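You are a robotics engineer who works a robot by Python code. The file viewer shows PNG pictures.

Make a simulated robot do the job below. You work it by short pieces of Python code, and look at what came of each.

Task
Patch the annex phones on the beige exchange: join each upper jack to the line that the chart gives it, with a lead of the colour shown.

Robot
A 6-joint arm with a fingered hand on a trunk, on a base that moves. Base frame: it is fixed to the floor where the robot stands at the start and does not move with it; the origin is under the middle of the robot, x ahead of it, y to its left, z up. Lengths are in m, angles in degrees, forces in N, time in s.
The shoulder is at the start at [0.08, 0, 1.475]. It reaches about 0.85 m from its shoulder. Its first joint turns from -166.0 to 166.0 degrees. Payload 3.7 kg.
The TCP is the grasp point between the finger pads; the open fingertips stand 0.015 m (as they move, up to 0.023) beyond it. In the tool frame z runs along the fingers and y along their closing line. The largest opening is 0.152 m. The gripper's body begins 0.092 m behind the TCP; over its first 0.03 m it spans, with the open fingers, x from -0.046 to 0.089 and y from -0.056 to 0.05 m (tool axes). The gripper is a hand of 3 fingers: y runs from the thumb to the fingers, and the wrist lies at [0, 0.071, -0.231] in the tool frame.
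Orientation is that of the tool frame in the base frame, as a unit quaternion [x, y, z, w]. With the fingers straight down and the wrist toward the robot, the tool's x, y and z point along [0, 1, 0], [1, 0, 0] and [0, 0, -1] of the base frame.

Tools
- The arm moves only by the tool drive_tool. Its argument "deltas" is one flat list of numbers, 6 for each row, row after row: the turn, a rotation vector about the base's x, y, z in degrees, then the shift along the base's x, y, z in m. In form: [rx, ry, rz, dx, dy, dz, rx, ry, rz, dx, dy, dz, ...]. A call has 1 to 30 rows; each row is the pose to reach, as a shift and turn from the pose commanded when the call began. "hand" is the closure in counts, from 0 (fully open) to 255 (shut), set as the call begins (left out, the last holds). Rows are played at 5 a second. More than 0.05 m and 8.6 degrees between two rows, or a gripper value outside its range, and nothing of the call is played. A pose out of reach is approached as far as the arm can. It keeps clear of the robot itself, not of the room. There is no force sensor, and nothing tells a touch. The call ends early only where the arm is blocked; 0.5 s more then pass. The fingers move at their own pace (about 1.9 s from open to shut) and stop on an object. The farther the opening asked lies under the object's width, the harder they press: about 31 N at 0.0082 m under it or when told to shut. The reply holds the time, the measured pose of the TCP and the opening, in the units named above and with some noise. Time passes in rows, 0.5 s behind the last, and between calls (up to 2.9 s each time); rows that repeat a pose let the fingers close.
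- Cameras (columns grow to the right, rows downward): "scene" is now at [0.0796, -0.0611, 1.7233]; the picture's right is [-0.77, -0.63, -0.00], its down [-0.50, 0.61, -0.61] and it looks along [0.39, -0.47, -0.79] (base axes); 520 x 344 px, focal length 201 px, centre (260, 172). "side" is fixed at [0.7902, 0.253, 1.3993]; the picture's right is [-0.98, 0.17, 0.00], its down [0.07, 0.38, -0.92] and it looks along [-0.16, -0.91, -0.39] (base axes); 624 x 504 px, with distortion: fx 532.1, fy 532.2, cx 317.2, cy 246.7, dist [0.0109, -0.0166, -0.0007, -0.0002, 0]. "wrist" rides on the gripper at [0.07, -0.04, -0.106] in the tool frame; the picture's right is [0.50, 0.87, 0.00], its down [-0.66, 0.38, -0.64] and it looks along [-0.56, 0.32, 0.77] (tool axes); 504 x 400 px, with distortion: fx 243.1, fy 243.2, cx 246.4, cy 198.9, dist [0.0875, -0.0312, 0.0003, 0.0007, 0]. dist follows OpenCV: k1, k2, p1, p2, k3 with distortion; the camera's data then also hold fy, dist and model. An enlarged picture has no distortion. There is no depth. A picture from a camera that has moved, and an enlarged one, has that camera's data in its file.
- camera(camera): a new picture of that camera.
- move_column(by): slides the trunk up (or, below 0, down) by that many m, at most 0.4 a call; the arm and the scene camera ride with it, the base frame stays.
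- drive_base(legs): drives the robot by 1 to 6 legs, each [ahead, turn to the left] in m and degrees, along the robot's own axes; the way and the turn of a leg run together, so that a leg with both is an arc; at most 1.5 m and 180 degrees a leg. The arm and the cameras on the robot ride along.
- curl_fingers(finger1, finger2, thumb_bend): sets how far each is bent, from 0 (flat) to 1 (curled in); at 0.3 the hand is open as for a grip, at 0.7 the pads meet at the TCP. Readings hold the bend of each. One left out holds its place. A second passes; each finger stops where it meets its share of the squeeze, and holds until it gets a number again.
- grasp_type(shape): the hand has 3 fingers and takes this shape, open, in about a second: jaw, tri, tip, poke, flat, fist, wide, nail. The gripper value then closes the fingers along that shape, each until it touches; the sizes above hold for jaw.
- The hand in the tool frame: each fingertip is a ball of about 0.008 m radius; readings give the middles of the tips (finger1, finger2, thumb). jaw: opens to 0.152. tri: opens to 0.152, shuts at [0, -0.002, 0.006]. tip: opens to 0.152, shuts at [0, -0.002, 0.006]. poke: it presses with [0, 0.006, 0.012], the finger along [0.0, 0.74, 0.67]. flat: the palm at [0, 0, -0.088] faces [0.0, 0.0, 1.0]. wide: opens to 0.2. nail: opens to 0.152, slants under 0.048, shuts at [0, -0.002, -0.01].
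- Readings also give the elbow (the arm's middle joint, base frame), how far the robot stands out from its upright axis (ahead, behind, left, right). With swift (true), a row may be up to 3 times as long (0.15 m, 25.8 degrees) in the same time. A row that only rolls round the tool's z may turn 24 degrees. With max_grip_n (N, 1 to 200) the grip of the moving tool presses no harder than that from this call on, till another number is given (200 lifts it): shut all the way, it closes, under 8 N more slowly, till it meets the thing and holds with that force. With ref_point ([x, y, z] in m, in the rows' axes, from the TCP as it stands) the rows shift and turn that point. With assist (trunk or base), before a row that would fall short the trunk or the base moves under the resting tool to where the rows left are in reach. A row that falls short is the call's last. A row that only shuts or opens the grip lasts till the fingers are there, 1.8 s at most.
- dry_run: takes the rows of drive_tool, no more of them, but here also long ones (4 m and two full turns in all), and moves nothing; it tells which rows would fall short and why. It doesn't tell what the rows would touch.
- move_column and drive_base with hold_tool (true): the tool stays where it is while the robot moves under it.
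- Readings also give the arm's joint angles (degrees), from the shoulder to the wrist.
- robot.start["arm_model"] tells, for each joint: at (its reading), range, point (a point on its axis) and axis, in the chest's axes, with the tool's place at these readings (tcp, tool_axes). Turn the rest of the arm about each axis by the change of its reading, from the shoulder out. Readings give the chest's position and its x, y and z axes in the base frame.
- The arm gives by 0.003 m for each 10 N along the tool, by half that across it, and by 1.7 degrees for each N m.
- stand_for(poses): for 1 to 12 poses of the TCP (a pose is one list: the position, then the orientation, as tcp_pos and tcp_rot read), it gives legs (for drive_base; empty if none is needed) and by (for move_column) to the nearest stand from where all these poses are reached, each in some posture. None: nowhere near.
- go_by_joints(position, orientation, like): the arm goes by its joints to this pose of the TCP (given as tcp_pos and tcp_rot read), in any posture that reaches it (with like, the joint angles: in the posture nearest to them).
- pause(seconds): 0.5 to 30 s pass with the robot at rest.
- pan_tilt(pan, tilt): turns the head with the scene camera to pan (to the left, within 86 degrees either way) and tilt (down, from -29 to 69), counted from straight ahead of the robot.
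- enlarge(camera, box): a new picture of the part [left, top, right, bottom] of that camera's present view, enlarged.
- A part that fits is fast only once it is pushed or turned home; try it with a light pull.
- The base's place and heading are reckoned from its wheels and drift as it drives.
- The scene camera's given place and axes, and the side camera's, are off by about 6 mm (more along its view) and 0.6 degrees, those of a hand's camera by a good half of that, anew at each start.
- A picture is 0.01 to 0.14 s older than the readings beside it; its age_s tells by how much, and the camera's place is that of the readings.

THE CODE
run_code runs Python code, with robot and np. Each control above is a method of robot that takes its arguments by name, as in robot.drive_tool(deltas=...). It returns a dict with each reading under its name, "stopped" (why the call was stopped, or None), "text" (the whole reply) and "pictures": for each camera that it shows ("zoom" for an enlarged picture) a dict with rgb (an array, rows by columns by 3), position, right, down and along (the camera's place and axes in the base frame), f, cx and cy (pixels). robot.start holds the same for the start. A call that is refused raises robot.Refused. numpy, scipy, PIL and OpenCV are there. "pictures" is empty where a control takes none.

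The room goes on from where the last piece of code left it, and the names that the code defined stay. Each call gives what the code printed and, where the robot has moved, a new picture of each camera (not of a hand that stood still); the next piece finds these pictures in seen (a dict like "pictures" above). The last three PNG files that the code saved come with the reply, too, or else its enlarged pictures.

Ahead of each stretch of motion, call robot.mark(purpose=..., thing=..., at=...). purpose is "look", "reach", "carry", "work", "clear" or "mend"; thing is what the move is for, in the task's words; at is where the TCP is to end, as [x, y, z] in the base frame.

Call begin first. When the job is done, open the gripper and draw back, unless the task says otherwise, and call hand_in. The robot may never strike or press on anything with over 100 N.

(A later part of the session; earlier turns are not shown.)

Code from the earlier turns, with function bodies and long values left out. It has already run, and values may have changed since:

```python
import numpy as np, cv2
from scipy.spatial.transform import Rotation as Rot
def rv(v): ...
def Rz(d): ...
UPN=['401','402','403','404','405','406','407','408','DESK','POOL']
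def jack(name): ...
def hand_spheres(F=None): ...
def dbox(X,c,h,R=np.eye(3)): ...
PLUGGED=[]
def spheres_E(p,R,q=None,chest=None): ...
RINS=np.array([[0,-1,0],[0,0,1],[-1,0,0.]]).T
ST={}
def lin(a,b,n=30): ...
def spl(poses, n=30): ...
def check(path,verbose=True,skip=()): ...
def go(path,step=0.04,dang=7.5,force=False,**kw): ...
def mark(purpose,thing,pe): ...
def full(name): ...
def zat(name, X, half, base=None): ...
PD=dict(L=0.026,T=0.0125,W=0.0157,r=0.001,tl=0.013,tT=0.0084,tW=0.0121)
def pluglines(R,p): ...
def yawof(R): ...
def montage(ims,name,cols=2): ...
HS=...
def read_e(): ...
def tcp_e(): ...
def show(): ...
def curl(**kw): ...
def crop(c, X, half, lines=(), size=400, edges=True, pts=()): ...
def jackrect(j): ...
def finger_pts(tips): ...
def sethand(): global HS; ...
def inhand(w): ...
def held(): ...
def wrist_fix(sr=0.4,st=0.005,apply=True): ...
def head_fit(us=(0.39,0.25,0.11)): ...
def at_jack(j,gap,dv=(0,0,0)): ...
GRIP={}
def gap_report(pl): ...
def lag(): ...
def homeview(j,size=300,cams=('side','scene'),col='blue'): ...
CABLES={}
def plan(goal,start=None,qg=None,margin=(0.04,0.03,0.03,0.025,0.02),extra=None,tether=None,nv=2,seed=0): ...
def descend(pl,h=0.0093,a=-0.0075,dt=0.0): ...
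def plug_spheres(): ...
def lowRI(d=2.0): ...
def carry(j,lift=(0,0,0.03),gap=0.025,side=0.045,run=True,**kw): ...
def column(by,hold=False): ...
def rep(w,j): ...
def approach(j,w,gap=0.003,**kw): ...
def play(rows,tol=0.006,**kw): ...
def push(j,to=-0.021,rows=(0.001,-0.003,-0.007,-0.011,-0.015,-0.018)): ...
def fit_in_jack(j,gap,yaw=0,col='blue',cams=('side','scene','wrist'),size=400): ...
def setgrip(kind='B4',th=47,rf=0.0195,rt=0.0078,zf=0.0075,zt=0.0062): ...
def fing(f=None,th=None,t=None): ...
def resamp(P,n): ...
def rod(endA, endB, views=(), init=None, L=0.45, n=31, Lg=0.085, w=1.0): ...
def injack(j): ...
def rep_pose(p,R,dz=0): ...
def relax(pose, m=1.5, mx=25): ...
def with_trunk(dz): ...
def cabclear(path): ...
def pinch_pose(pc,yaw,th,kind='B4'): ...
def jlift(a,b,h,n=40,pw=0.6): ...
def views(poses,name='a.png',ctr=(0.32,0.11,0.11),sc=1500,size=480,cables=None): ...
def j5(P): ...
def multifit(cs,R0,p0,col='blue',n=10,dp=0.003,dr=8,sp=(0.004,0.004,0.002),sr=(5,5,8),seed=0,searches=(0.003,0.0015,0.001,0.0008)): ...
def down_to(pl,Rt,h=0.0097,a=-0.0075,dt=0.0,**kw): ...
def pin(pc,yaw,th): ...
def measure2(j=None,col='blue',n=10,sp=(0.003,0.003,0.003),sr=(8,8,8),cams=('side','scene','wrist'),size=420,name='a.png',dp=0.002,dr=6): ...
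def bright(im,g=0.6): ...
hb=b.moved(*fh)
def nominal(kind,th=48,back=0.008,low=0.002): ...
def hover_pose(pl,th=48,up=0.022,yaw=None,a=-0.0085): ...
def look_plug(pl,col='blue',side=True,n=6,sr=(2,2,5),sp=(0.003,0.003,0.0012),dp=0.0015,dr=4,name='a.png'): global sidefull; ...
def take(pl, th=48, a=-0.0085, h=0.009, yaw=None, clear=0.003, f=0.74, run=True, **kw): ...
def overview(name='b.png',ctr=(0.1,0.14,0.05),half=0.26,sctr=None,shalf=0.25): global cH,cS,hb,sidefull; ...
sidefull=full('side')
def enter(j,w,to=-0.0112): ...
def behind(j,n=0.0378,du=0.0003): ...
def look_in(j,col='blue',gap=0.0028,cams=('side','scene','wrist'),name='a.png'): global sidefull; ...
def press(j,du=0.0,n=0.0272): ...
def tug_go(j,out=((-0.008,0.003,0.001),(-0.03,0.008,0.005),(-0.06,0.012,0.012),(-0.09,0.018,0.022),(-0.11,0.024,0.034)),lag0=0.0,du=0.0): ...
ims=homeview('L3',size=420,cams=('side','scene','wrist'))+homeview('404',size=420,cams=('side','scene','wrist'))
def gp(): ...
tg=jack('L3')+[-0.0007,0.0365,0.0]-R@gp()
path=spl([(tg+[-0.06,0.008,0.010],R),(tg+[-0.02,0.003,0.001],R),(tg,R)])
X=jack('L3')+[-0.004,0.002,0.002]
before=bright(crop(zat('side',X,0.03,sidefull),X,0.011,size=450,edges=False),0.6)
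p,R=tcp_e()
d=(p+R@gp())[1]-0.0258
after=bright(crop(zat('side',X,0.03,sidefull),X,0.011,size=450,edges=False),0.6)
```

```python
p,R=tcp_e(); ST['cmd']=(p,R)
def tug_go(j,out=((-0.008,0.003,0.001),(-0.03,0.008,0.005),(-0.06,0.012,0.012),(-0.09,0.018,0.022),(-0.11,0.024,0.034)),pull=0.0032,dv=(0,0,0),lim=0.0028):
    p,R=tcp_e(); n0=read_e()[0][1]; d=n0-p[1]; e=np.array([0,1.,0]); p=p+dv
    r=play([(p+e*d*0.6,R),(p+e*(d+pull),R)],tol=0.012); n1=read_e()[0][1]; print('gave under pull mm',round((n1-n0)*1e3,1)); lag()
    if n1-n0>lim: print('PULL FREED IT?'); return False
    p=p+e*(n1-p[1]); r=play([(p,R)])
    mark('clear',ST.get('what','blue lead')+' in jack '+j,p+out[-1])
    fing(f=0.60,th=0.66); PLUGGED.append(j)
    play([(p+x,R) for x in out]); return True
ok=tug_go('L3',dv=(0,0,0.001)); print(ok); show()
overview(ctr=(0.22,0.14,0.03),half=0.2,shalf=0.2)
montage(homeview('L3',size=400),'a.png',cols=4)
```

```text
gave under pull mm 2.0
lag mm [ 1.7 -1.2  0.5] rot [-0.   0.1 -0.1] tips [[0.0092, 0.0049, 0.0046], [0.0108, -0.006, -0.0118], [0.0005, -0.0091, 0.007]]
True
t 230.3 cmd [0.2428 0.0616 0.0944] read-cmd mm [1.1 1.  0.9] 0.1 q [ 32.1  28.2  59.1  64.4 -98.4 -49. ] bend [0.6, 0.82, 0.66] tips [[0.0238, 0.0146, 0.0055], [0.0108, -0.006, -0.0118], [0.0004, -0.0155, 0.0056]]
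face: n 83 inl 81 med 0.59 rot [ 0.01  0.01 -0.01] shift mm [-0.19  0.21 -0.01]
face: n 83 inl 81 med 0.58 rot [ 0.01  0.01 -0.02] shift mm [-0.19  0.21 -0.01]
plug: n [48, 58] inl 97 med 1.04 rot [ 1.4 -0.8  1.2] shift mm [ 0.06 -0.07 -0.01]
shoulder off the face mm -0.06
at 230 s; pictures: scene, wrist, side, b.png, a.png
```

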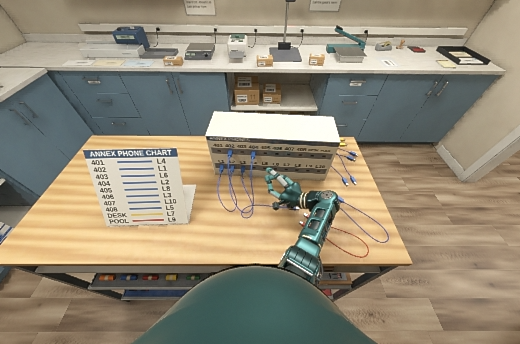

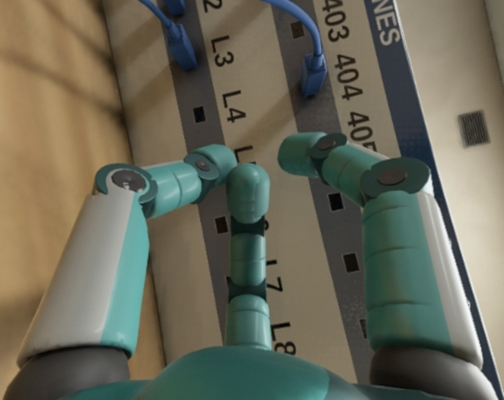

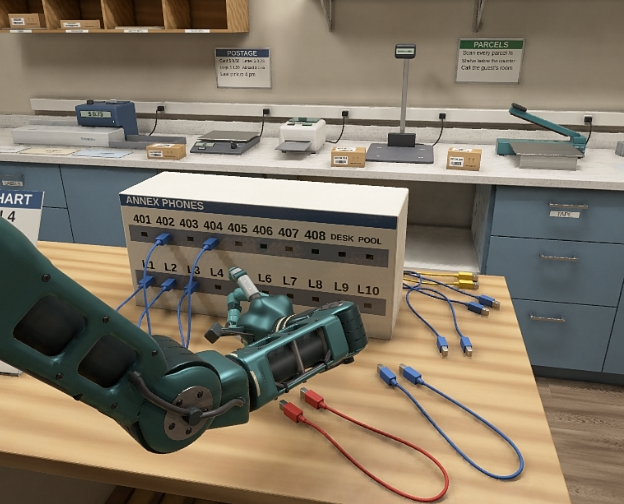

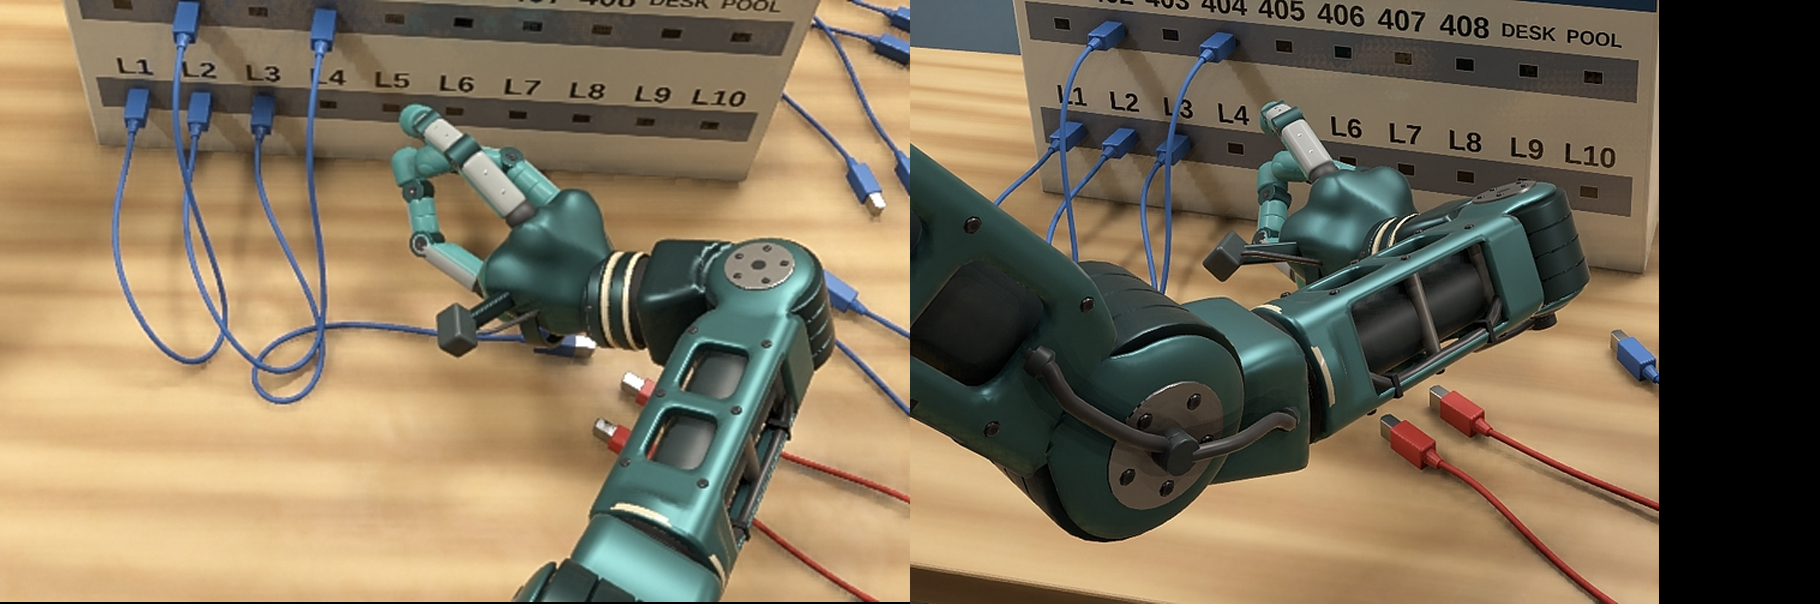

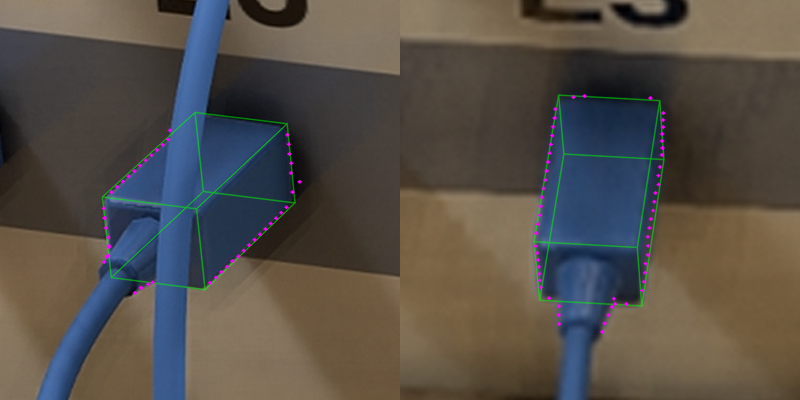

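```python
def lying(cs,X,yaw,col='blue',n=8):
    out=[]
    for flat in (False,True):
        R0=Rz(yaw)@(rv([np.pi/2,0,0]) if flat else np.eye(3)); hh=PD['T']/2 if flat else PD['W']/2
        w=multifit(cs,R0,np.array([X[0],X[1],hh]),col,n=n,dp=0.002,dr=6,sp=(0.01,1e-5,0.01) if flat else (0.01,0.01,1e-5),sr=(0.01,15,0.01) if flat else (0.01,0.01,15),searches=(0.005,0.003,0.0015,0.001,0.0008))
        print('flat' if flat else 'edge',w[1],round(yawof(w[0]),1)); out.append((ST['score'],w,[crop(c,w[1],0.03,pluglines(*w),size=380) for c in cs]))
    montage(out[0][2]+out[1][2],'a.png',cols=4); return [o[1] for o in out]
X=cH.on(558/1.75,346/1.75,0.007); print(X)
cz=zat('scene',X,0.035,hb).moved(hb.R,hb.t)
ws=lying([cz],X,175)
```

```text
[0.1492 0.1558 0.007 ]
score 21.1 plug: n [23] inl 23 med 0.42 rot [-0.  -0.  -4.4] shift mm [-4.56  5.26  0.  ]
edge [0.151  0.1533 0.0072] 175.3
score 20.3 plug: n [23] inl 23 med 0.71 rot [-0.   0.5  0. ] shift mm [-0.26  0.   -3.74]
flat [0.151  0.1523 0.0062] 176.1
at 230 s; pictures: a.png
```

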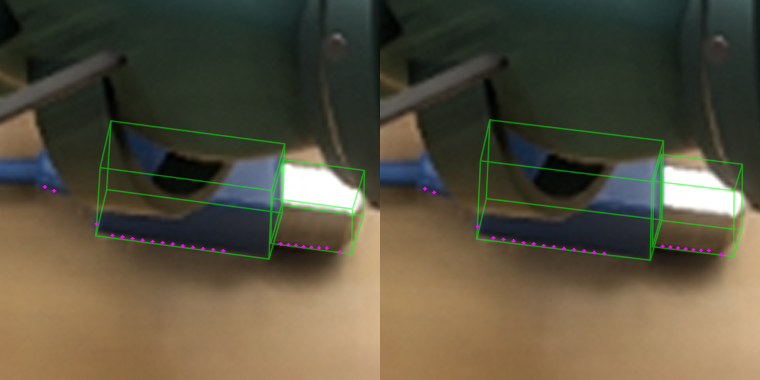

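```python
D1=ws[0]; CABLES['D']=np.array([[0.36,0.06,0.055],[0.345,0.1,0.04],[0.325,0.14,0.02],[0.32,0.18,0.01],[0.34,0.2,0.01],[0.355,0.18,0.01],[0.33,0.155,0.01]]); CABLES['D']=resamp(CABLES['D'],30)
ST['RI']=RINS
for kind in ('B4','B3'):
    for th in (47,35,20):
        setgrip(kind,th); print(kind,th,[rep_pose(*hover_pose(D1,th=th,up=0.002),dz) for dz in (0,0.05,0.1)])
    nominal(kind); print(kind,'406',[rep_pose(*at_jack('406',-0.02),dz) for dz in (-0.03,0,0.03,0.06)])
setgrip('B4',48)
```

```text
B4 47 [('no', [-1, 34, 66, -15, -127, 57], [-3, 63, 210, 45, 14]), ('no', [-1, 35, 54, -13, -116, 60], [-3, 63, 211, 45, 14]), ('OK', [-1, 40, 34, -12, -101, 63], [-3, 63, 211, 45, 14])]
B4 35 [('no', [5, 34, 72, -5, -131, 53], [-2, 68, 252, 76, 24]), ('no', [5, 33, 62, -4, -121, 54], [-2, 68, 252, 76, 24]), ('OK', [5, 35, 48, -4, -108, 54], [-2, 68, 252, 76, 24])]
B4 20 [('no', [12, 34, 75, 10, -135, 49], [0, 75, 268, 102, 36]), ('no', [12, 33, 66, 9, -125, 47], [0, 75, 268, 102, 36]), ('OK', [12, 34, 54, 8, -113, 46], [0, 75, 268, 102, 36])]
B4 406 [('OK', [32, 38, 60, 66, -102, -37], [97, 8, 338, 75, 85]), ('OK', [32, 38, 53, 65, -99, -44], [97, 8, 338, 75, 85]), ('OK', [32, 40, 43, 64, -96, -51], [97, 8, 338, 75, 85]), ('OK', [32, 45, 26, 63, -91, -62], [97, 8, 338, 75, 85])]
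B3 47 [('OK', [-2, 23, 85, -20, -86, 134], [-3, 37, 207, 65, 15]), ('OK', [-2, 22, 76, -21, -76, 138], [-3, 37, 207, 65, 15]), ('OK', [-2, 23, 63, -22, -66, 142], [-3, 37, 207, 65, 15])]
B3 35 [('OK', [4, 23, 91, -7, -89, 132], [-2, 39, 254, 80, 48]), ('OK', [4, 22, 82, -7, -79, 133], [-2, 39, 254, 80, 48]), ('OK', [4, 22, 72, -7, -69, 135], [-2, 39, 254, 80, 48])]
B3 20 [('OK', [13, 24, 93, 10, -92, 131], [0, 42, 306, 101, 83]), ('OK', [13, 22, 85, 10, -83, 129], [0, 42, 306, 101, 83]), ('OK', [13, 21, 75, 11, -72, 127], [0, 42, 306, 101, 83])]
B3 406 [('OK', [32, 40, 42, 114, -102, 37], [73, -15, 335, 75, 83]), ('OK', [32, 46, 22, 111, -108, 24], [73, -15, 335, 75, 83]), ('no', None, [100, -15, 335, 75, 83]), ('no', None, [100, -15, 335, 75, 83])]
at 230 s; pictures: none, as the robot has not moved
```

```python
TIP4=np.array([[0.0160,0.0090,0.0078],[0.0098,-0.0056,-0.0127],[0,-0.0087,0.0062]]); TIP3=TIP4[[1,0,2]]*[-1,1,1]
def shape(T):
    global HS
    HS=hand_spheres(finger_pts(T))
for kind,T in (('B4',TIP4),('B3',TIP3)):
    shape(T)
    for th in (48,53):
        nominal(kind,th,back=0.009,low=0.003)
        print(kind,th,'406',[rep_pose(*at_jack('406',-0.02),dz) for dz in (-0.02,0)])
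        for j in ('401','403'):
            P=at_jack(j,-0.0127); S=spheres_E(*P); nb=UPN[UPN.index(j)+1]; d=dbox(S[:,:3],jack(nb)+[0,0.0137,0],np.array([0.00715,0.0137,0.00625]))-S[:,3]; i=np.argsort(d)[:3]
            print('    ',j,rep_pose(*P),[(int(k),round(d[k]*1e3,1),((S[k,:3]-jack(nb))*1e3).round().tolist()) for k in i])
sethand(); setgrip('B4',48)
```

```text
B4 48 406 [('OK', [33, 38, 58, 66, -102, -39], [99, 7, 339, 78, 89]), ('OK', [33, 38, 53, 65, -100, -44], [99, 7, 339, 78, 89])]
     401 ('OK', [5, 23, 79, 62, -80, -22], [91, 14, 110, -4, -3]) [(21, np.float64(-3.7), [4.0, 29.0, -13.0]), (20, np.float64(-1.2), [-7.0, 29.0, -15.0]), (22, np.float64(-0.9), [16.0, 29.0, -10.0])]
     403 ('OK', [17, 26, 75, 65, -90, -28], [96, 14, 202, -4, 0]) [(21, np.float64(-3.7), [4.0, 29.0, -13.0]), (20, np.float64(-1.2), [-7.0, 29.0, -15.0]), (22, np.float64(-0.9), [16.0, 29.0, -10.0])]
B4 53 406 [('OK', [32, 33, 67, 66, -98, -33], [99, 7, 327, 78, 88]), ('OK', [32, 33, 63, 65, -97, -37], [99, 7, 327, 78, 88])]
     401 ('OK', [4, 20, 84, 59, -75, -17], [86, 14, 98, -4, -4]) [(21, np.float64(-2.2), [5.0, 32.0, -13.0]), (20, np.float64(0.3), [-6.0, 33.0, -15.0]), (22, np.float64(0.4), [16.0, 32.0, -10.0])]
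     403 ('OK', [16, 22, 81, 63, -85, -23], [89, 14, 190, -4, -4]) [(21, np.float64(-2.2), [5.0, 32.0, -13.0]), (20, np.float64(0.3), [-6.0, 33.0, -15.0]), (22, np.float64(0.4), [16.0, 32.0, -10.0])]
B3 48 406 [('OK', [33, 41, 38, 113, -104, 34], [73, 7, 340, 78, 87]), ('OK', [33, 46, 23, 111, -108, 24], [73, 7, 340, 78, 87])]
     401 ('OK', [5, 24, 64, 116, -75, 31], [72, 14, 117, -4, 2]) [(7, np.float64(-3.7), [4.0, 29.0, 13.0]), (6, np.float64(-1.2), [-7.0, 29.0, 15.0]), (8, np.float64(-0.9), [16.0, 29.0, 10.0])]
     403 ('OK', [17, 27, 60, 115, -87, 35], [73, 14, 204, -4, 3]) [(7, np.float64(-3.7), [4.0, 29.0, 13.0]), (6, np.float64(-1.2), [-7.0, 29.0, 15.0]), (8, np.float64(-0.9), [16.0, 29.0, 10.0])]
B3 53 406 [('OK', [32, 34, 50, 115, -97, 37], [73, 7, 335, 78, 85]), ('OK', [32, 36, 43, 114, -99, 32], [73, 7, 335, 78, 85])]
     401 ('OK', [4, 20, 70, 117, -68, 30], [65, 14, 113, -4, -1]) [(7, np.float64(-2.2), [5.0, 32.0, 13.0]), (6, np.float64(0.3), [-6.0, 33.0, 15.0]), (8, np.float64(0.4), [16.0, 32.0, 10.0])]
     403 ('OK', [16, 22, 67, 116, -80, 35], [68, 14, 199, -4, -1]) [(7, np.float64(-2.2), [5.0, 32.0, 13.0]), (6, np.float64(0.3), [-6.0, 33.0, 15.0]), (8, np.float64(0.4), [16.0, 32.0, 10.0])]
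at 230 s; pictures: none, as the robot has not moved
```

```python
TO3=TIP3.copy(); TO3[1]=[-0.0244,0.0141,0.006]
for T in (TIP3,TO3):
    shape(T)
    for th in (48,50,53,56):
        P=pinch_pose([0.16,0.153,0.009],175,th,'B3'); S=spheres_E(*P); i=np.argsort(S[:,2]-S[:,3])[:5]; print(th,[(int(k),round(1e3*(S[k,2]-S[k,3]),1)) for k in i])
setgrip('B3',52); hov=hover_pose(D1,th=52); print(rep_pose(*hov),rep_pose(*hover_pose(D1,th=52,up=0.002)))
p,R=tcp_e(); up=(p+[-0.02,0.015,0.02],R)
path=lin((p,R),up,6)+plan(hov,start=up,margin=(0.05,0.03,0.03,0.025,0.025)); ok,_=check(path)
print(np.array([p for p,R in path])[::8].round(3)); views([path[30],path[55],hov],ctr=(0.25,0.13,0.12),sc=1200,size=400)
```

```text
48 [(39, np.float64(0.5)), (36, np.float64(0.8)), (38, np.float64(0.9)), (25, np.float64(1.0)), (37, np.float64(2.3))]
50 [(36, np.float64(0.1)), (39, np.float64(0.5)), (38, np.float64(0.5)), (25, np.float64(1.0)), (37, np.float64(1.6))]
53 [(36, np.float64(-0.9)), (38, np.float64(0.0)), (39, np.float64(0.5)), (37, np.float64(0.6)), (25, np.float64(1.0))]
56 [(36, np.float64(-1.9)), (38, np.float64(-0.5)), (35, np.float64(-0.4)), (37, np.float64(-0.4)), (39, np.float64(0.5))]
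48 [(25, np.float64(0.5)), (39, np.float64(0.5)), (36, np.float64(0.8)), (38, np.float64(0.9)), (37, np.float64(2.3))]
50 [(36, np.float64(0.1)), (25, np.float64(0.4)), (39, np.float64(0.5)), (38, np.float64(0.5)), (37, np.float64(1.6))]
53 [(36, np.float64(-0.9)), (38, np.float64(0.0)), (25, np.float64(0.2)), (39, np.float64(0.5)), (37, np.float64(0.6))]
56 [(36, np.float64(-1.9)), (38, np.float64(-0.5)), (35, np.float64(-0.4)), (37, np.float64(-0.4)), (25, np.float64(0.1))]
('OK', [-4, 24, 85, -26, -88, 134], [20, 37, 190, 62, 12]) ('OK', [-4, 24, 82, -26, -84, 136], [0, 37, 189, 62, 2])
plan len 0.16 clear(table,exch,chart,plugs,cables) [ 20.  30. 190.  27.  12.] mid [ 54.  31. 234.  27.  24.] tcp lo [0.16 0.06 0.04] hi [0.22 0.14 0.11]
ok qmin [  -4.   24.   61.  -26. -114.  -48.] qmax [ 35.  28.  99.  65. -88. 134.] end [ -4.  24.  85. -26. -88. 134.] jump 2.7 {'table': 20, 'exch': 30, 'chart': 190, 'plugs': 27}
[[0.239 0.064 0.098]
 [0.221 0.073 0.111]
 [0.213 0.067 0.098]
 [0.202 0.064 0.085]
 [0.188 0.065 0.078]
 [0.177 0.07  0.079]
 [0.169 0.083 0.084]
 [0.166 0.102 0.081]
 [0.165 0.122 0.068]
 [0.164 0.14  0.044]]
at 230 s; pictures: a.png
```

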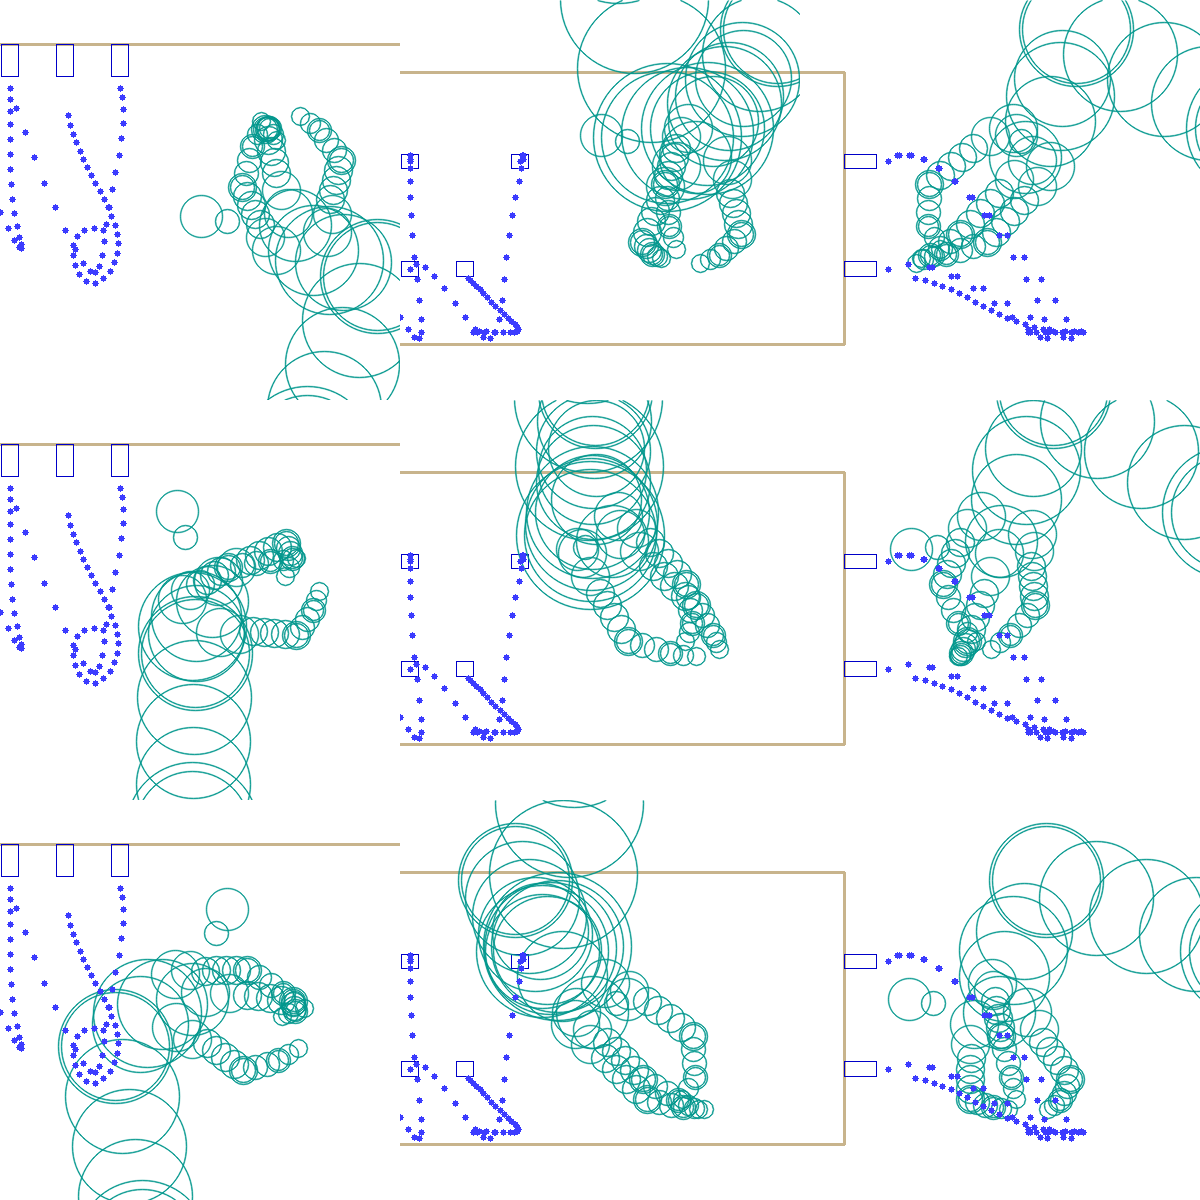

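```python
setgrip('B3',46); shape(TO3); hov=hover_pose(D1,th=46); print(rep_pose(*hov),rep_pose(*hover_pose(D1,th=46,up=0.002)))
p,R=tcp_e(); path=plan(hov,margin=(0.05,0.03,0.03,0.025,0.025)); ok,_=check(path)
if ok:
    mark('reach','free plug of the blue lead from L3',hover_pose(D1,th=46,up=0.002)[0])
    curl(finger2=0.59); curl(finger1=0.82); sethand(); print(ST['r']['fingertips'])
    go(path); fing(th=0.70); show()
    w=look_plug(D1); gap_report(w)
```

```text
('OK', [-1, 24, 89, -19, -90, 133], [21, 37, 213, 67, 27]) ('OK', [-1, 23, 86, -19, -86, 134], [1, 37, 211, 66, 18])
plan len 0.17 clear(table,exch,chart,plugs,cables) [ 21.  30. 213.  28.  24.] mid [ 50.  31. 247.  28.  24.] tcp lo [0.16 0.06 0.04] hi [0.24 0.14 0.09]
ok qmin [  -1.   24.   61.  -19. -112.  -46.] qmax [ 32.  28.  99.  64. -90. 133.] end [ -1.  24.  89. -19. -90. 133.] jump 2.8 {'table': 21, 'exch': 30, 'chart': 213, 'plugs': 28}
[[-0.0094, -0.0054, -0.0116], [-0.025, 0.0147, 0.0067], [0.0004, -0.0155, 0.0056]]
ok qmin [  -1.   24.   61.  -19. -112.  -46.] qmax [ 32.  28.  99.  64. -90. 133.] end [ -1.  24.  89. -19. -90. 133.] jump 2.8 {'table': 18, 'exch': 29, 'chart': 213, 'plugs': 28}
t 238.5 cmd [0.1636 0.1433 0.0376] read-cmd mm [1.6 1.  0.7] 0.4 q [ -1.4  24.3  88.7 -19.  -90.2 132.4] bend [0.82, 0.59, 0.7] tips [[-0.0094, -0.0054, -0.0116], [-0.025, 0.0147, 0.0067], [0.0004, -0.0094, 0.0065]]
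score 96.3 plug: n [47, 77] inl 119 med 0.91 rot [1.  1.  0.8] shift mm [ 0.4  -0.08 -0.63]
plug [0.1506 0.1534 0.0065] yaw 176.1 tilt [ 1.  1. -0.]
balls (a,t,height) mm  left [-13.   15.9  28.9] right [-15.8 -19.   28.9] tucked [-29.4   7.4  38.8]
at 239 s; pictures: scene, wrist, side, a.png
```

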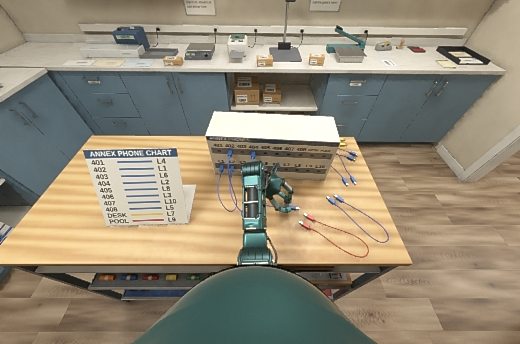

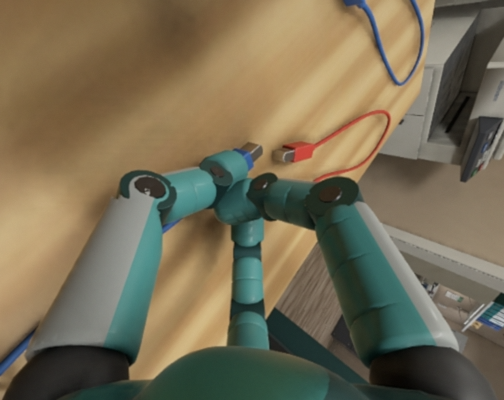

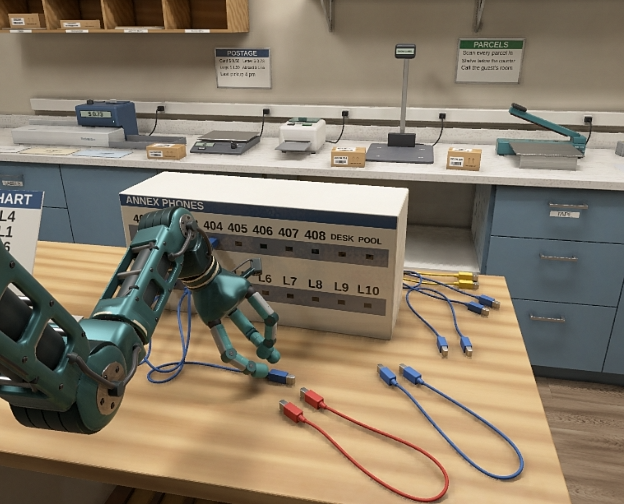

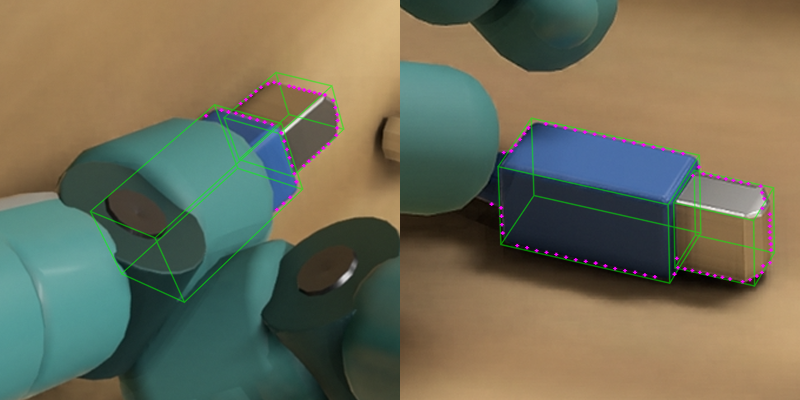

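```python
D1=(Rz(yawof(w[0])),w[1]); take(D1,th=46,h=0.0083,a=-0.009)
g=held(); sidefull=full('side'); cs=[zat('wrist',g[1],0.026),zat('side',g[1],0.03,sidefull)]; w=multifit(cs,*g,sp=(0.002,0.002,0.002),sr=(10,4,4),n=8,dp=0.001,dr=6); print(Rot.from_matrix(D1[0].T@w[0]).as_rotvec(degrees=True).round(1),((w[1]-D1[1])@D1[0]*1e3).round(1))
montage([bright(crop(c,g[1],0.028,pluglines(*w),size=450),0.8) for c in cs],'a.png'); gap_report(w)
```

```text
ok qmin [ -1.  23.  86. -19. -89. 132.] qmax [ -1.  24.  89. -19. -86. 133.] end [ -1.  23.  86. -19. -86. 133.] jump 1.4 {'table': -1, 'exch': 37, 'chart': 215, 'plugs': 67}
lag mm [1.3 0.2 1.5] rot [ 0.2  0.  -0.1] tips [[-0.0094, -0.0054, -0.0116], [-0.0251, 0.0133, 0.0057], [-0.0009, -0.0095, 0.0053]]
balls (a,t,height) mm  left [-10.6  14.5   7.7] right [-12.7 -18.7   7.4] tucked [-25.3   6.6  17.3]
bend [0.82, 0.64, 0.7] [[-0.0094, -0.0054, -0.0116], [-0.016, 0.0088, 0.0079], [0.0005, -0.0073, 0.0071]]
tips apart 23.1
score 60.6 plug: n [47, 47] inl 76 med 1.13 rot [-2.5  1.1  3.5] shift mm [0.29 1.56 0.14]
[-2.5  1.1  3.5] [0.3 3.8 0.1]
balls (a,t,height) mm  left [-7.2 10.4  8.1] right [ -9.4 -12.5   7.9] tucked [-25.4   4.3  17.2]
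at 241 s; pictures: scene, wrist, side, a.png
```

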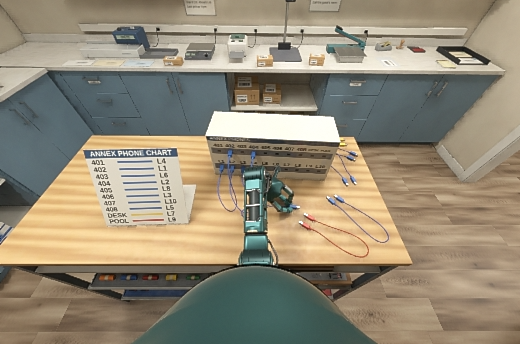

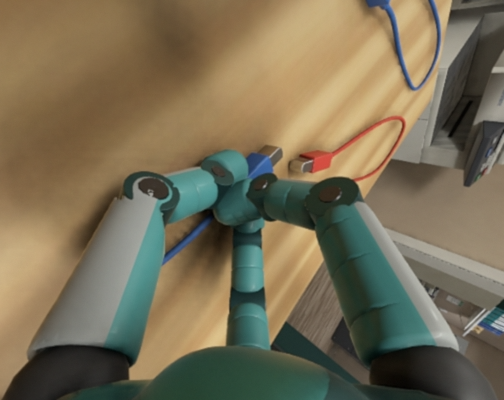

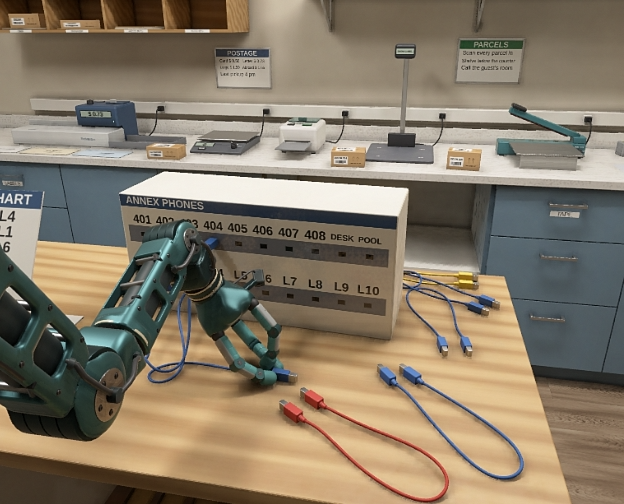

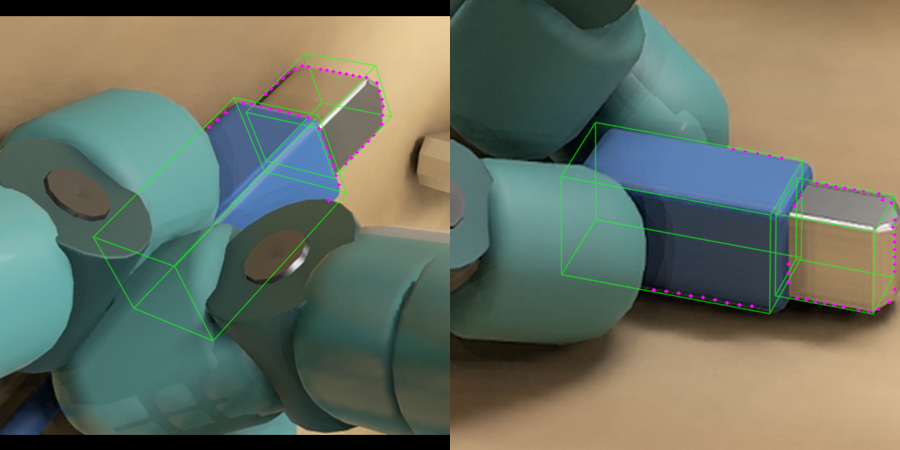

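```python
inhand(w); ST['RI']=RINS; ST['what']='blue lead from L3'
print([rep_pose(*at_jack('406',g_),dz) for g_ in (-0.0127,-0.022) for dz in (0,-0.025)])
def carry2(j,lift=(0,0,0.03),gap=0.010,via=(0,0.02,0),run=True,**kw):
    p,R=tcp_e(); up=(p+lift,R)
    pre=at_jack(j,gap); v=at_jack(j,gap,via)
    path=lin((p,R),up,8)+plan(v,start=up,extra=plug_spheres(),**kw)+lin(v,pre,12)
    ST['path']=path; ok,best=check(path[6:])
    if run and ok and min(best.values())>0.002:
        mark('carry',ST.get('what','blue lead')+' to jack '+j,at_jack(j,-0.0127)[0]); go(path); show(); return True
    return False
carry2('406',run=False); print(np.array([p for p,R in ST['path']])[::8].round(3))
```

```text
[('OK', [33, 44, 27, 113, -106, 31], [71, 13, 339, 76, 85]), ('OK', [33, 39, 42, 115, -102, 41], [71, 13, 339, 76, 85]), ('no', None, [99, 4, 341, 76, 87]), ('OK', [32, 42, 36, 115, -103, 38], [71, 4, 341, 76, 87])]
plan len 0.17 clear(table,exch,chart,plugs,cables) [ 29.  29. 219.  51.  35.] mid [ 55.  30. 251.  51.  44.] tcp lo [0.16 0.07 0.05] hi [0.22 0.14 0.16]
ok qmin [  -1.   24.   44.  -18. -110.   39.] qmax [ 35.  35.  98. 115. -91. 131.] end [  34.   35.   44.  115. -104.   39.] jump 4.5 {'table': 26, 'exch': 30, 'chart': 218, 'plugs': 51}
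[[0.16  0.144 0.02 ]
 [0.161 0.143 0.049]
 [0.169 0.13  0.07 ]
 [0.175 0.114 0.085]
 [0.179 0.096 0.09 ]
 [0.184 0.082 0.092]
 [0.192 0.073 0.099]
 [0.203 0.069 0.115]
 [0.213 0.067 0.135]
 [0.218 0.066 0.152]
 [0.215 0.059 0.157]
 [0.215 0.046 0.157]]
at 241 s; pictures: none, as the robot has not moved
```

```python
p,R=tcp_e(); up=(p+[0,0,0.03],R); pre=at_jack('406',0.012,(0,0,0.03)); v=at_jack('406',0.03,(0,0,0.03))
path=lin((p,R),up,8)+plan(v,start=up,extra=plug_spheres())+lin(v,pre,10); ok,best=check(path[6:])
if ok:
    mark('carry','blue lead from L3 to jack 406',at_jack('406',-0.0127)[0]); go(path); column(-0.03); show()
    wrist_fix(); sidefull=full('side')
    w=measure2('406',sp=(0.002,0.002,0.002),sr=(4,4,4),dp=0.001,dr=3)
```

```text
plan len 0.19 clear(table,exch,chart,plugs,cables) [ 29.  29. 219.  58.  35.] mid [ 57.  30. 255.  58.  47.] tcp lo [0.16 0.07 0.05] hi [0.22 0.14 0.19]
ok qmin [  -1.   24.   55.  -18. -104.   48.] qmax [ 36.  33. 102. 117. -91. 131.] end [  34.   33.   55.  116. -101.   48.] jump 4.5 {'table': 26, 'exch': 30, 'chart': 218, 'plugs': 58}
ok qmin [  -1.   23.   55.  -18. -104.   48.] qmax [ 36.  33. 102. 117. -86. 132.] end [  34.   33.   55.  116. -101.   48.] jump 2.4 {'table': 3, 'exch': 30, 'chart': 216, 'plugs': 58}
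t 247.1 cmd [0.2155 0.0481 0.157 ] read-cmd mm [1.7 1.6 0.1] 0.2 q [  34.1   32.1   56.1  116.3 -100.2   47.7] bend [0.82, 0.64, 0.7] tips [[-0.0103, -0.0062, -0.0118], [-0.016, 0.0088, 0.0079], [0.0005, -0.0073, 0.0071]]
face: n 39 inl 38 med 0.63 rot [-0.13  0.11 -0.04] shift mm [-0.07 -0.19  0.13]
face: n 60 inl 60 med 0.51 rot [ 0.03  0.02 -0.01] shift mm [0.95 1.01 0.19]
score 74.9 plug: n [8, 37, 49] inl 90 med 0.79 rot [ 2.9 -5.6  0.2] shift mm [ 2.27 -2.34 -3.36]
   tip-jack [-0.3   8.87 -2.21] angles [-0.3 -6.2  0. ]
at 248 s; pictures: scene, wrist, side, a.png
```

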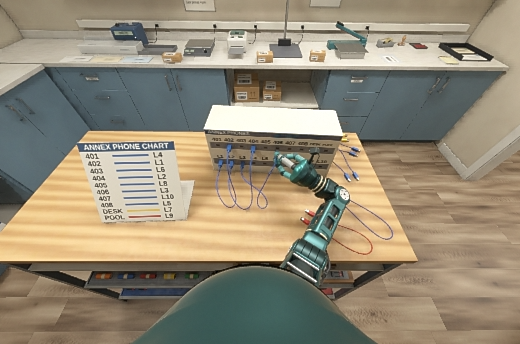

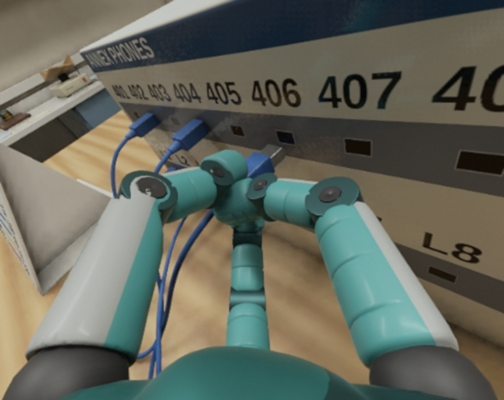

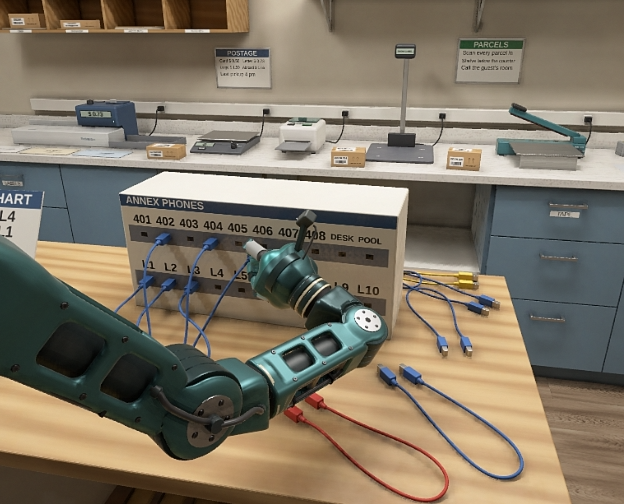

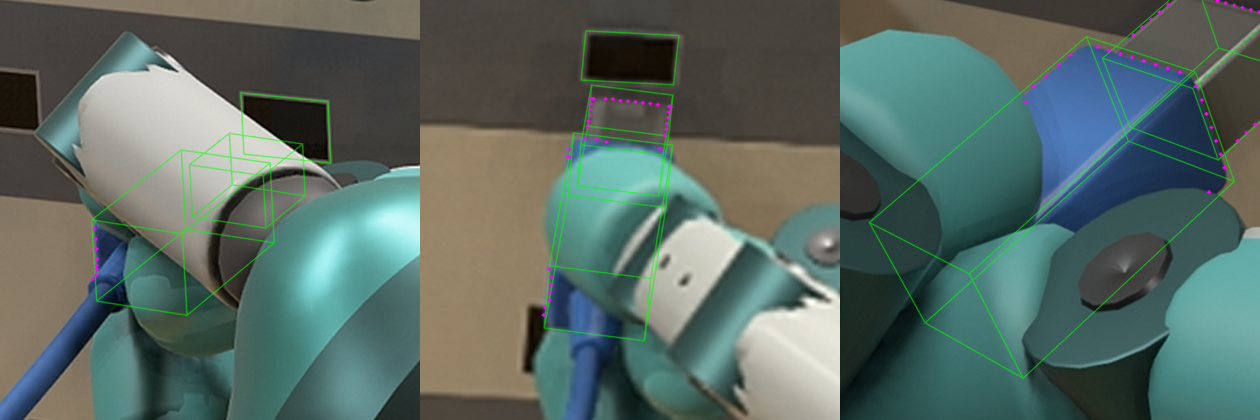

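```python
def measure2(j=None,col='blue',n=8,sp=(0.002,0.002,0.002),sr=(3,3,3),cams=('side','scene','wrist'),size=400,name='a.png',dp=0.0007,dr=2):
    global sidefull
    g=held(); cs=[]; X=g[1]+g[0][:,0]*0.006; b3=GRIP['kind']=='B3'; Xw=g[1]+g[0][:,0]*0.017 if b3 else g[1]
    if 'side' in cams: sidefull=full('side'); cs.append(zat('side',X,0.03,sidefull))
    if 'scene' in cams:
        b,fh=head_fit()
        if fh is not None: cs.append(zat('scene',X,0.03,b.moved(*fh)).moved(*fh))
    if 'wrist' in cams: cs.append(zat('wrist',Xw,0.026 if b3 else 0.022))
    w=multifit(cs,*g,col=col,sp=sp,sr=sr,n=n,dp=dp,dr=dr); ST['cs']=cs
    if j: rep(w,j)
    p,R=tcp_e(); T=np.array(ST['r']['fingertips'])@R.T+p; print('   pinch in plug',(((T[[GRIP['l'],GRIP['r']]]-w[1])@w[0])*1e3).round(1).tolist())
    if name: montage([crop(c,X if c.depth(X)[0]>0.3 else Xw,0.03 if c.depth(X)[0]>0.3 else (0.024 if b3 else 0.018),pluglines(*w)+(jackrect(j) if j else []),size=size) for c in cs],name,cols=3)
    return w
inhand(w); print(rep_pose(*at_jack('406',-0.0127)),rep_pose(*at_jack('406',-0.022)))
go(lin(tcp_e(),at_jack('406',0.003)),step=0.015,dang=3); lag(); wrist_fix(); w=measure2('406')
```

```text
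('OK', [34, 51, 20, 111, -113, 33], [72, 11, 344, 80, 89]) ('no', None, [101, 1, 346, 80, 91])
ok qmin [  34.   33.   37.  114. -110.   42.] qmax [  34.   42.   55.  116. -101.   48.] end [  34.   42.   37.  114. -110.   42.] jump 0.9 {'table': 70, 'exch': 26, 'chart': 334, 'plugs': 77}
lag mm [ 0.3  0.7 -0.3] rot [-0.2 -0.1  0.2] tips [[-0.0103, -0.0062, -0.0118], [-0.016, 0.0088, 0.0079], [0.0005, -0.0073, 0.0071]]
face: n 44 inl 44 med 0.56 rot [-0.14  0.12  0.29] shift mm [ 0.31 -0.25  0.51]
face: n 59 inl 57 med 0.47 rot [ 0.02  0.02 -0.02] shift mm [ 1.02  1.34 -0.15]
score 74.8 plug: n [7, 38, 47] inl 89 med 0.72 rot [-2.7 -1.1  1.6] shift mm [0.64 0.38 0.15]
   tip-jack [-0.19  3.07  0.58] angles [-1.1 -0.6  0.2]
   pinch in plug [[-9.5, 12.6, 5.3], [-11.8, -10.4, 3.8]]
at 249 s; pictures: scene, wrist, side, a.png
```

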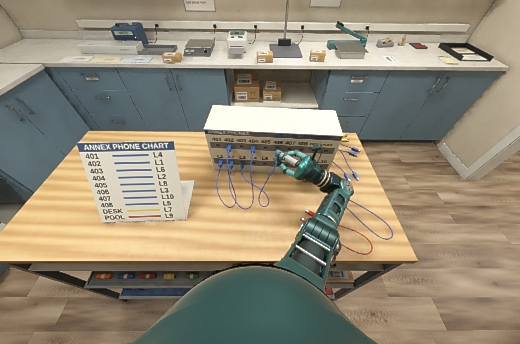

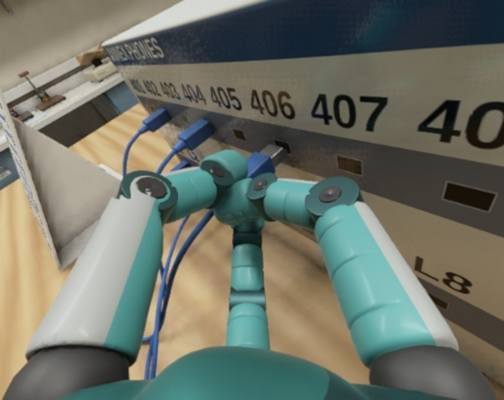

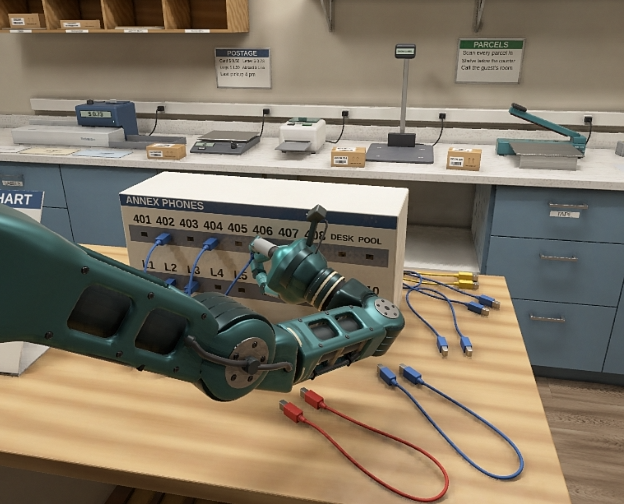

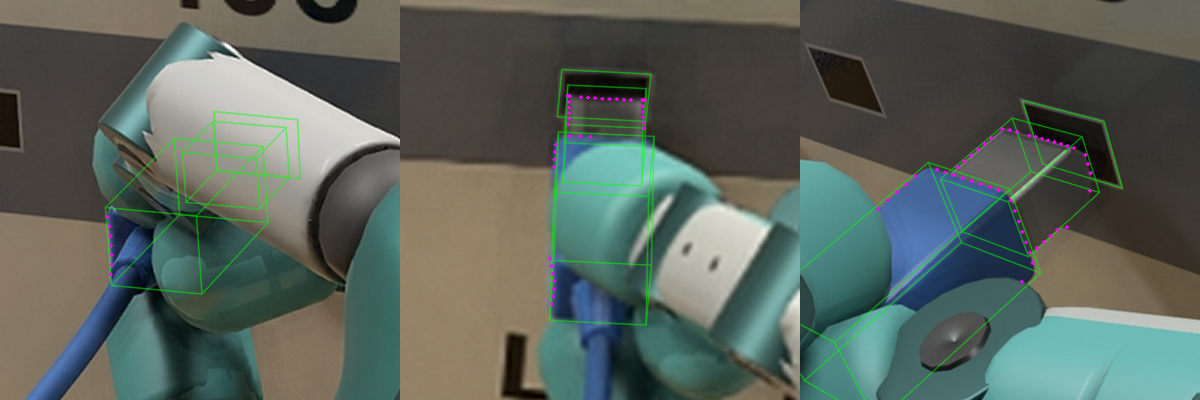

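```python
def press_R(th=50):
    old=dict(GRIP); setgrip(GRIP['kind'],th); R=RINS@GRIP['G'][0].T; GRIP.update(old); return R
def behind(j,n=0.0395,du=-0.0007,th=None,dz=0.0):
    p,R=tcp_e(); fing(f=0.61,th=0.67); R1=R if th is None else press_R(th)
    a=p+R@gp(); b=jack(j)+[du,n,dz]; v=Rot.from_matrix(R1@R.T).as_rotvec(); print('back mm',((b-a)*1e3).round(1),'turn',np.degrees(v).round(1)); rows=[]
    for s in ((0.55,1) if np.degrees(np.linalg.norm(v))<5 else (0.35,0.75,1)):
        Rs=rv(v*s*s)@R; rows.append((a+(b-a)*np.array([s*s,s,s])-Rs@gp(),Rs))
    play(rows); lag()
def press(j,n=0.0258):
    fing(f=0.74,th=0.70); lag(); p,R=tcp_e(); e=jack(j)-(p+R@gp()); d=-e[1]-n; du=e[0]-0.0012; dz=e[2]+(0.0007 if GRIP['kind']=='B4' else -0.0007)
    play([(p+[du*0.5,-0.3*d,dz*0.5],R),(p+[du+0.0003,-0.6*d,dz],R),(p+[du-0.0003,-0.85*d,dz],R),(p+[du-0.001,-d,dz],R),(p+[du-0.0002,-d,dz],R)],tol=0.014); lag()
d=enter('406',w,to=-0.012)
if d<0.004:
    behind('406',th=50); wrist_fix(); w=look_in('406',gap=0.004); print('pinch-jack',((tcp_e()[0]+tcp_e()[1]@gp()-jack('406'))*1e3).round(1))
```

```text
lag mm [0.7 4.9 0.7] rot [ 0.2 -0.1  0. ] tips [[-0.0103, -0.0062, -0.0118], [-0.016, 0.0088, 0.0079], [0.0005, -0.0073, 0.0071]]
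held back mm 4.6
at 251 s; pictures: scene, wrist, side
```

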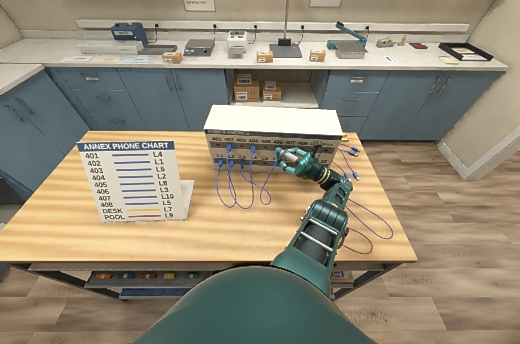

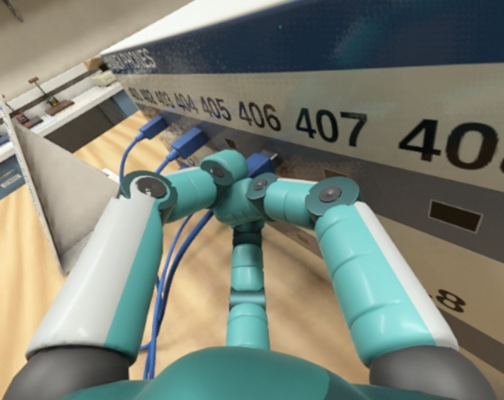

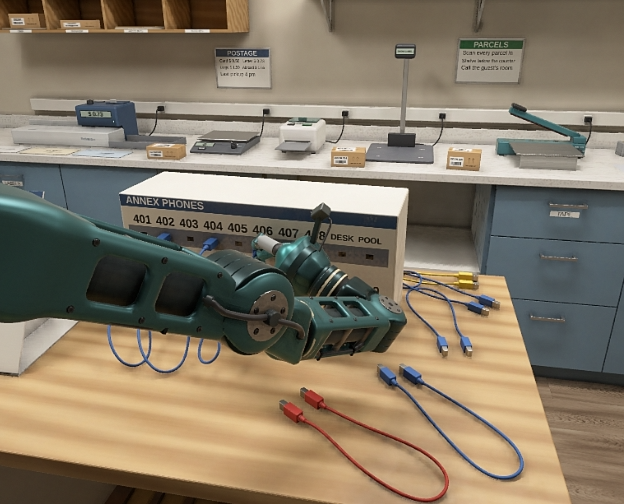

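```python
show(); f=wrist_fix(apply=False,st=0.008)
X=jack('406')+[0,0.008,0]; cw=zat('wrist',X,0.028).moved(*f); b,fh=head_fit(); chd=zat('scene',X,0.03,b.moved(*fh)).moved(*fh)
g=(RINS,jack('406')+[0,PD['L']/2+0.006,0]); ST['usetip']=False
w2=multifit([cw,chd],*g,sp=(0.003,0.0015,0.0015),sr=(3,4,4),n=6,dp=0.001,dr=2); ST['usetip']=True; rep(w2,'406')
montage([crop(cw,X,0.022,pluglines(*w2)[:12]+jackrect('406'),size=450),crop(chd,X+[0,0.008,0],0.026,pluglines(*w2)[:12]+jackrect('406'),size=450)],'a.png')
```

```text
t 251.1 cmd [0.2114 0.0253 0.159 ] read-cmd mm [0.7 4.9 0.7] 0.3 q [  33.5   50.8   18.5  111.8 -113.8   33.4] bend [0.82, 0.64, 0.7] tips [[-0.0103, -0.0062, -0.0118], [-0.016, 0.0088, 0.0079], [0.0005, -0.0073, 0.0071]]
face: n 7 inl 7 med 0.37 rot [-0.14 -0.02  0.05] shift mm [-0.51  4.87  1.27]
face: n 52 inl 52 med 0.38 rot [ 0.03  0.02 -0.02] shift mm [ 0.98  1.35 -0.11]
score 33.1 plug: n [20, 17] inl 36 med 0.46 rot [0.  0.7 1.4] shift mm [1.5  1.3  0.29]
   tip-jack [ 0.85 -6.95  0.68] angles [2.6 2.6 0. ]
at 251 s; pictures: a.png
```

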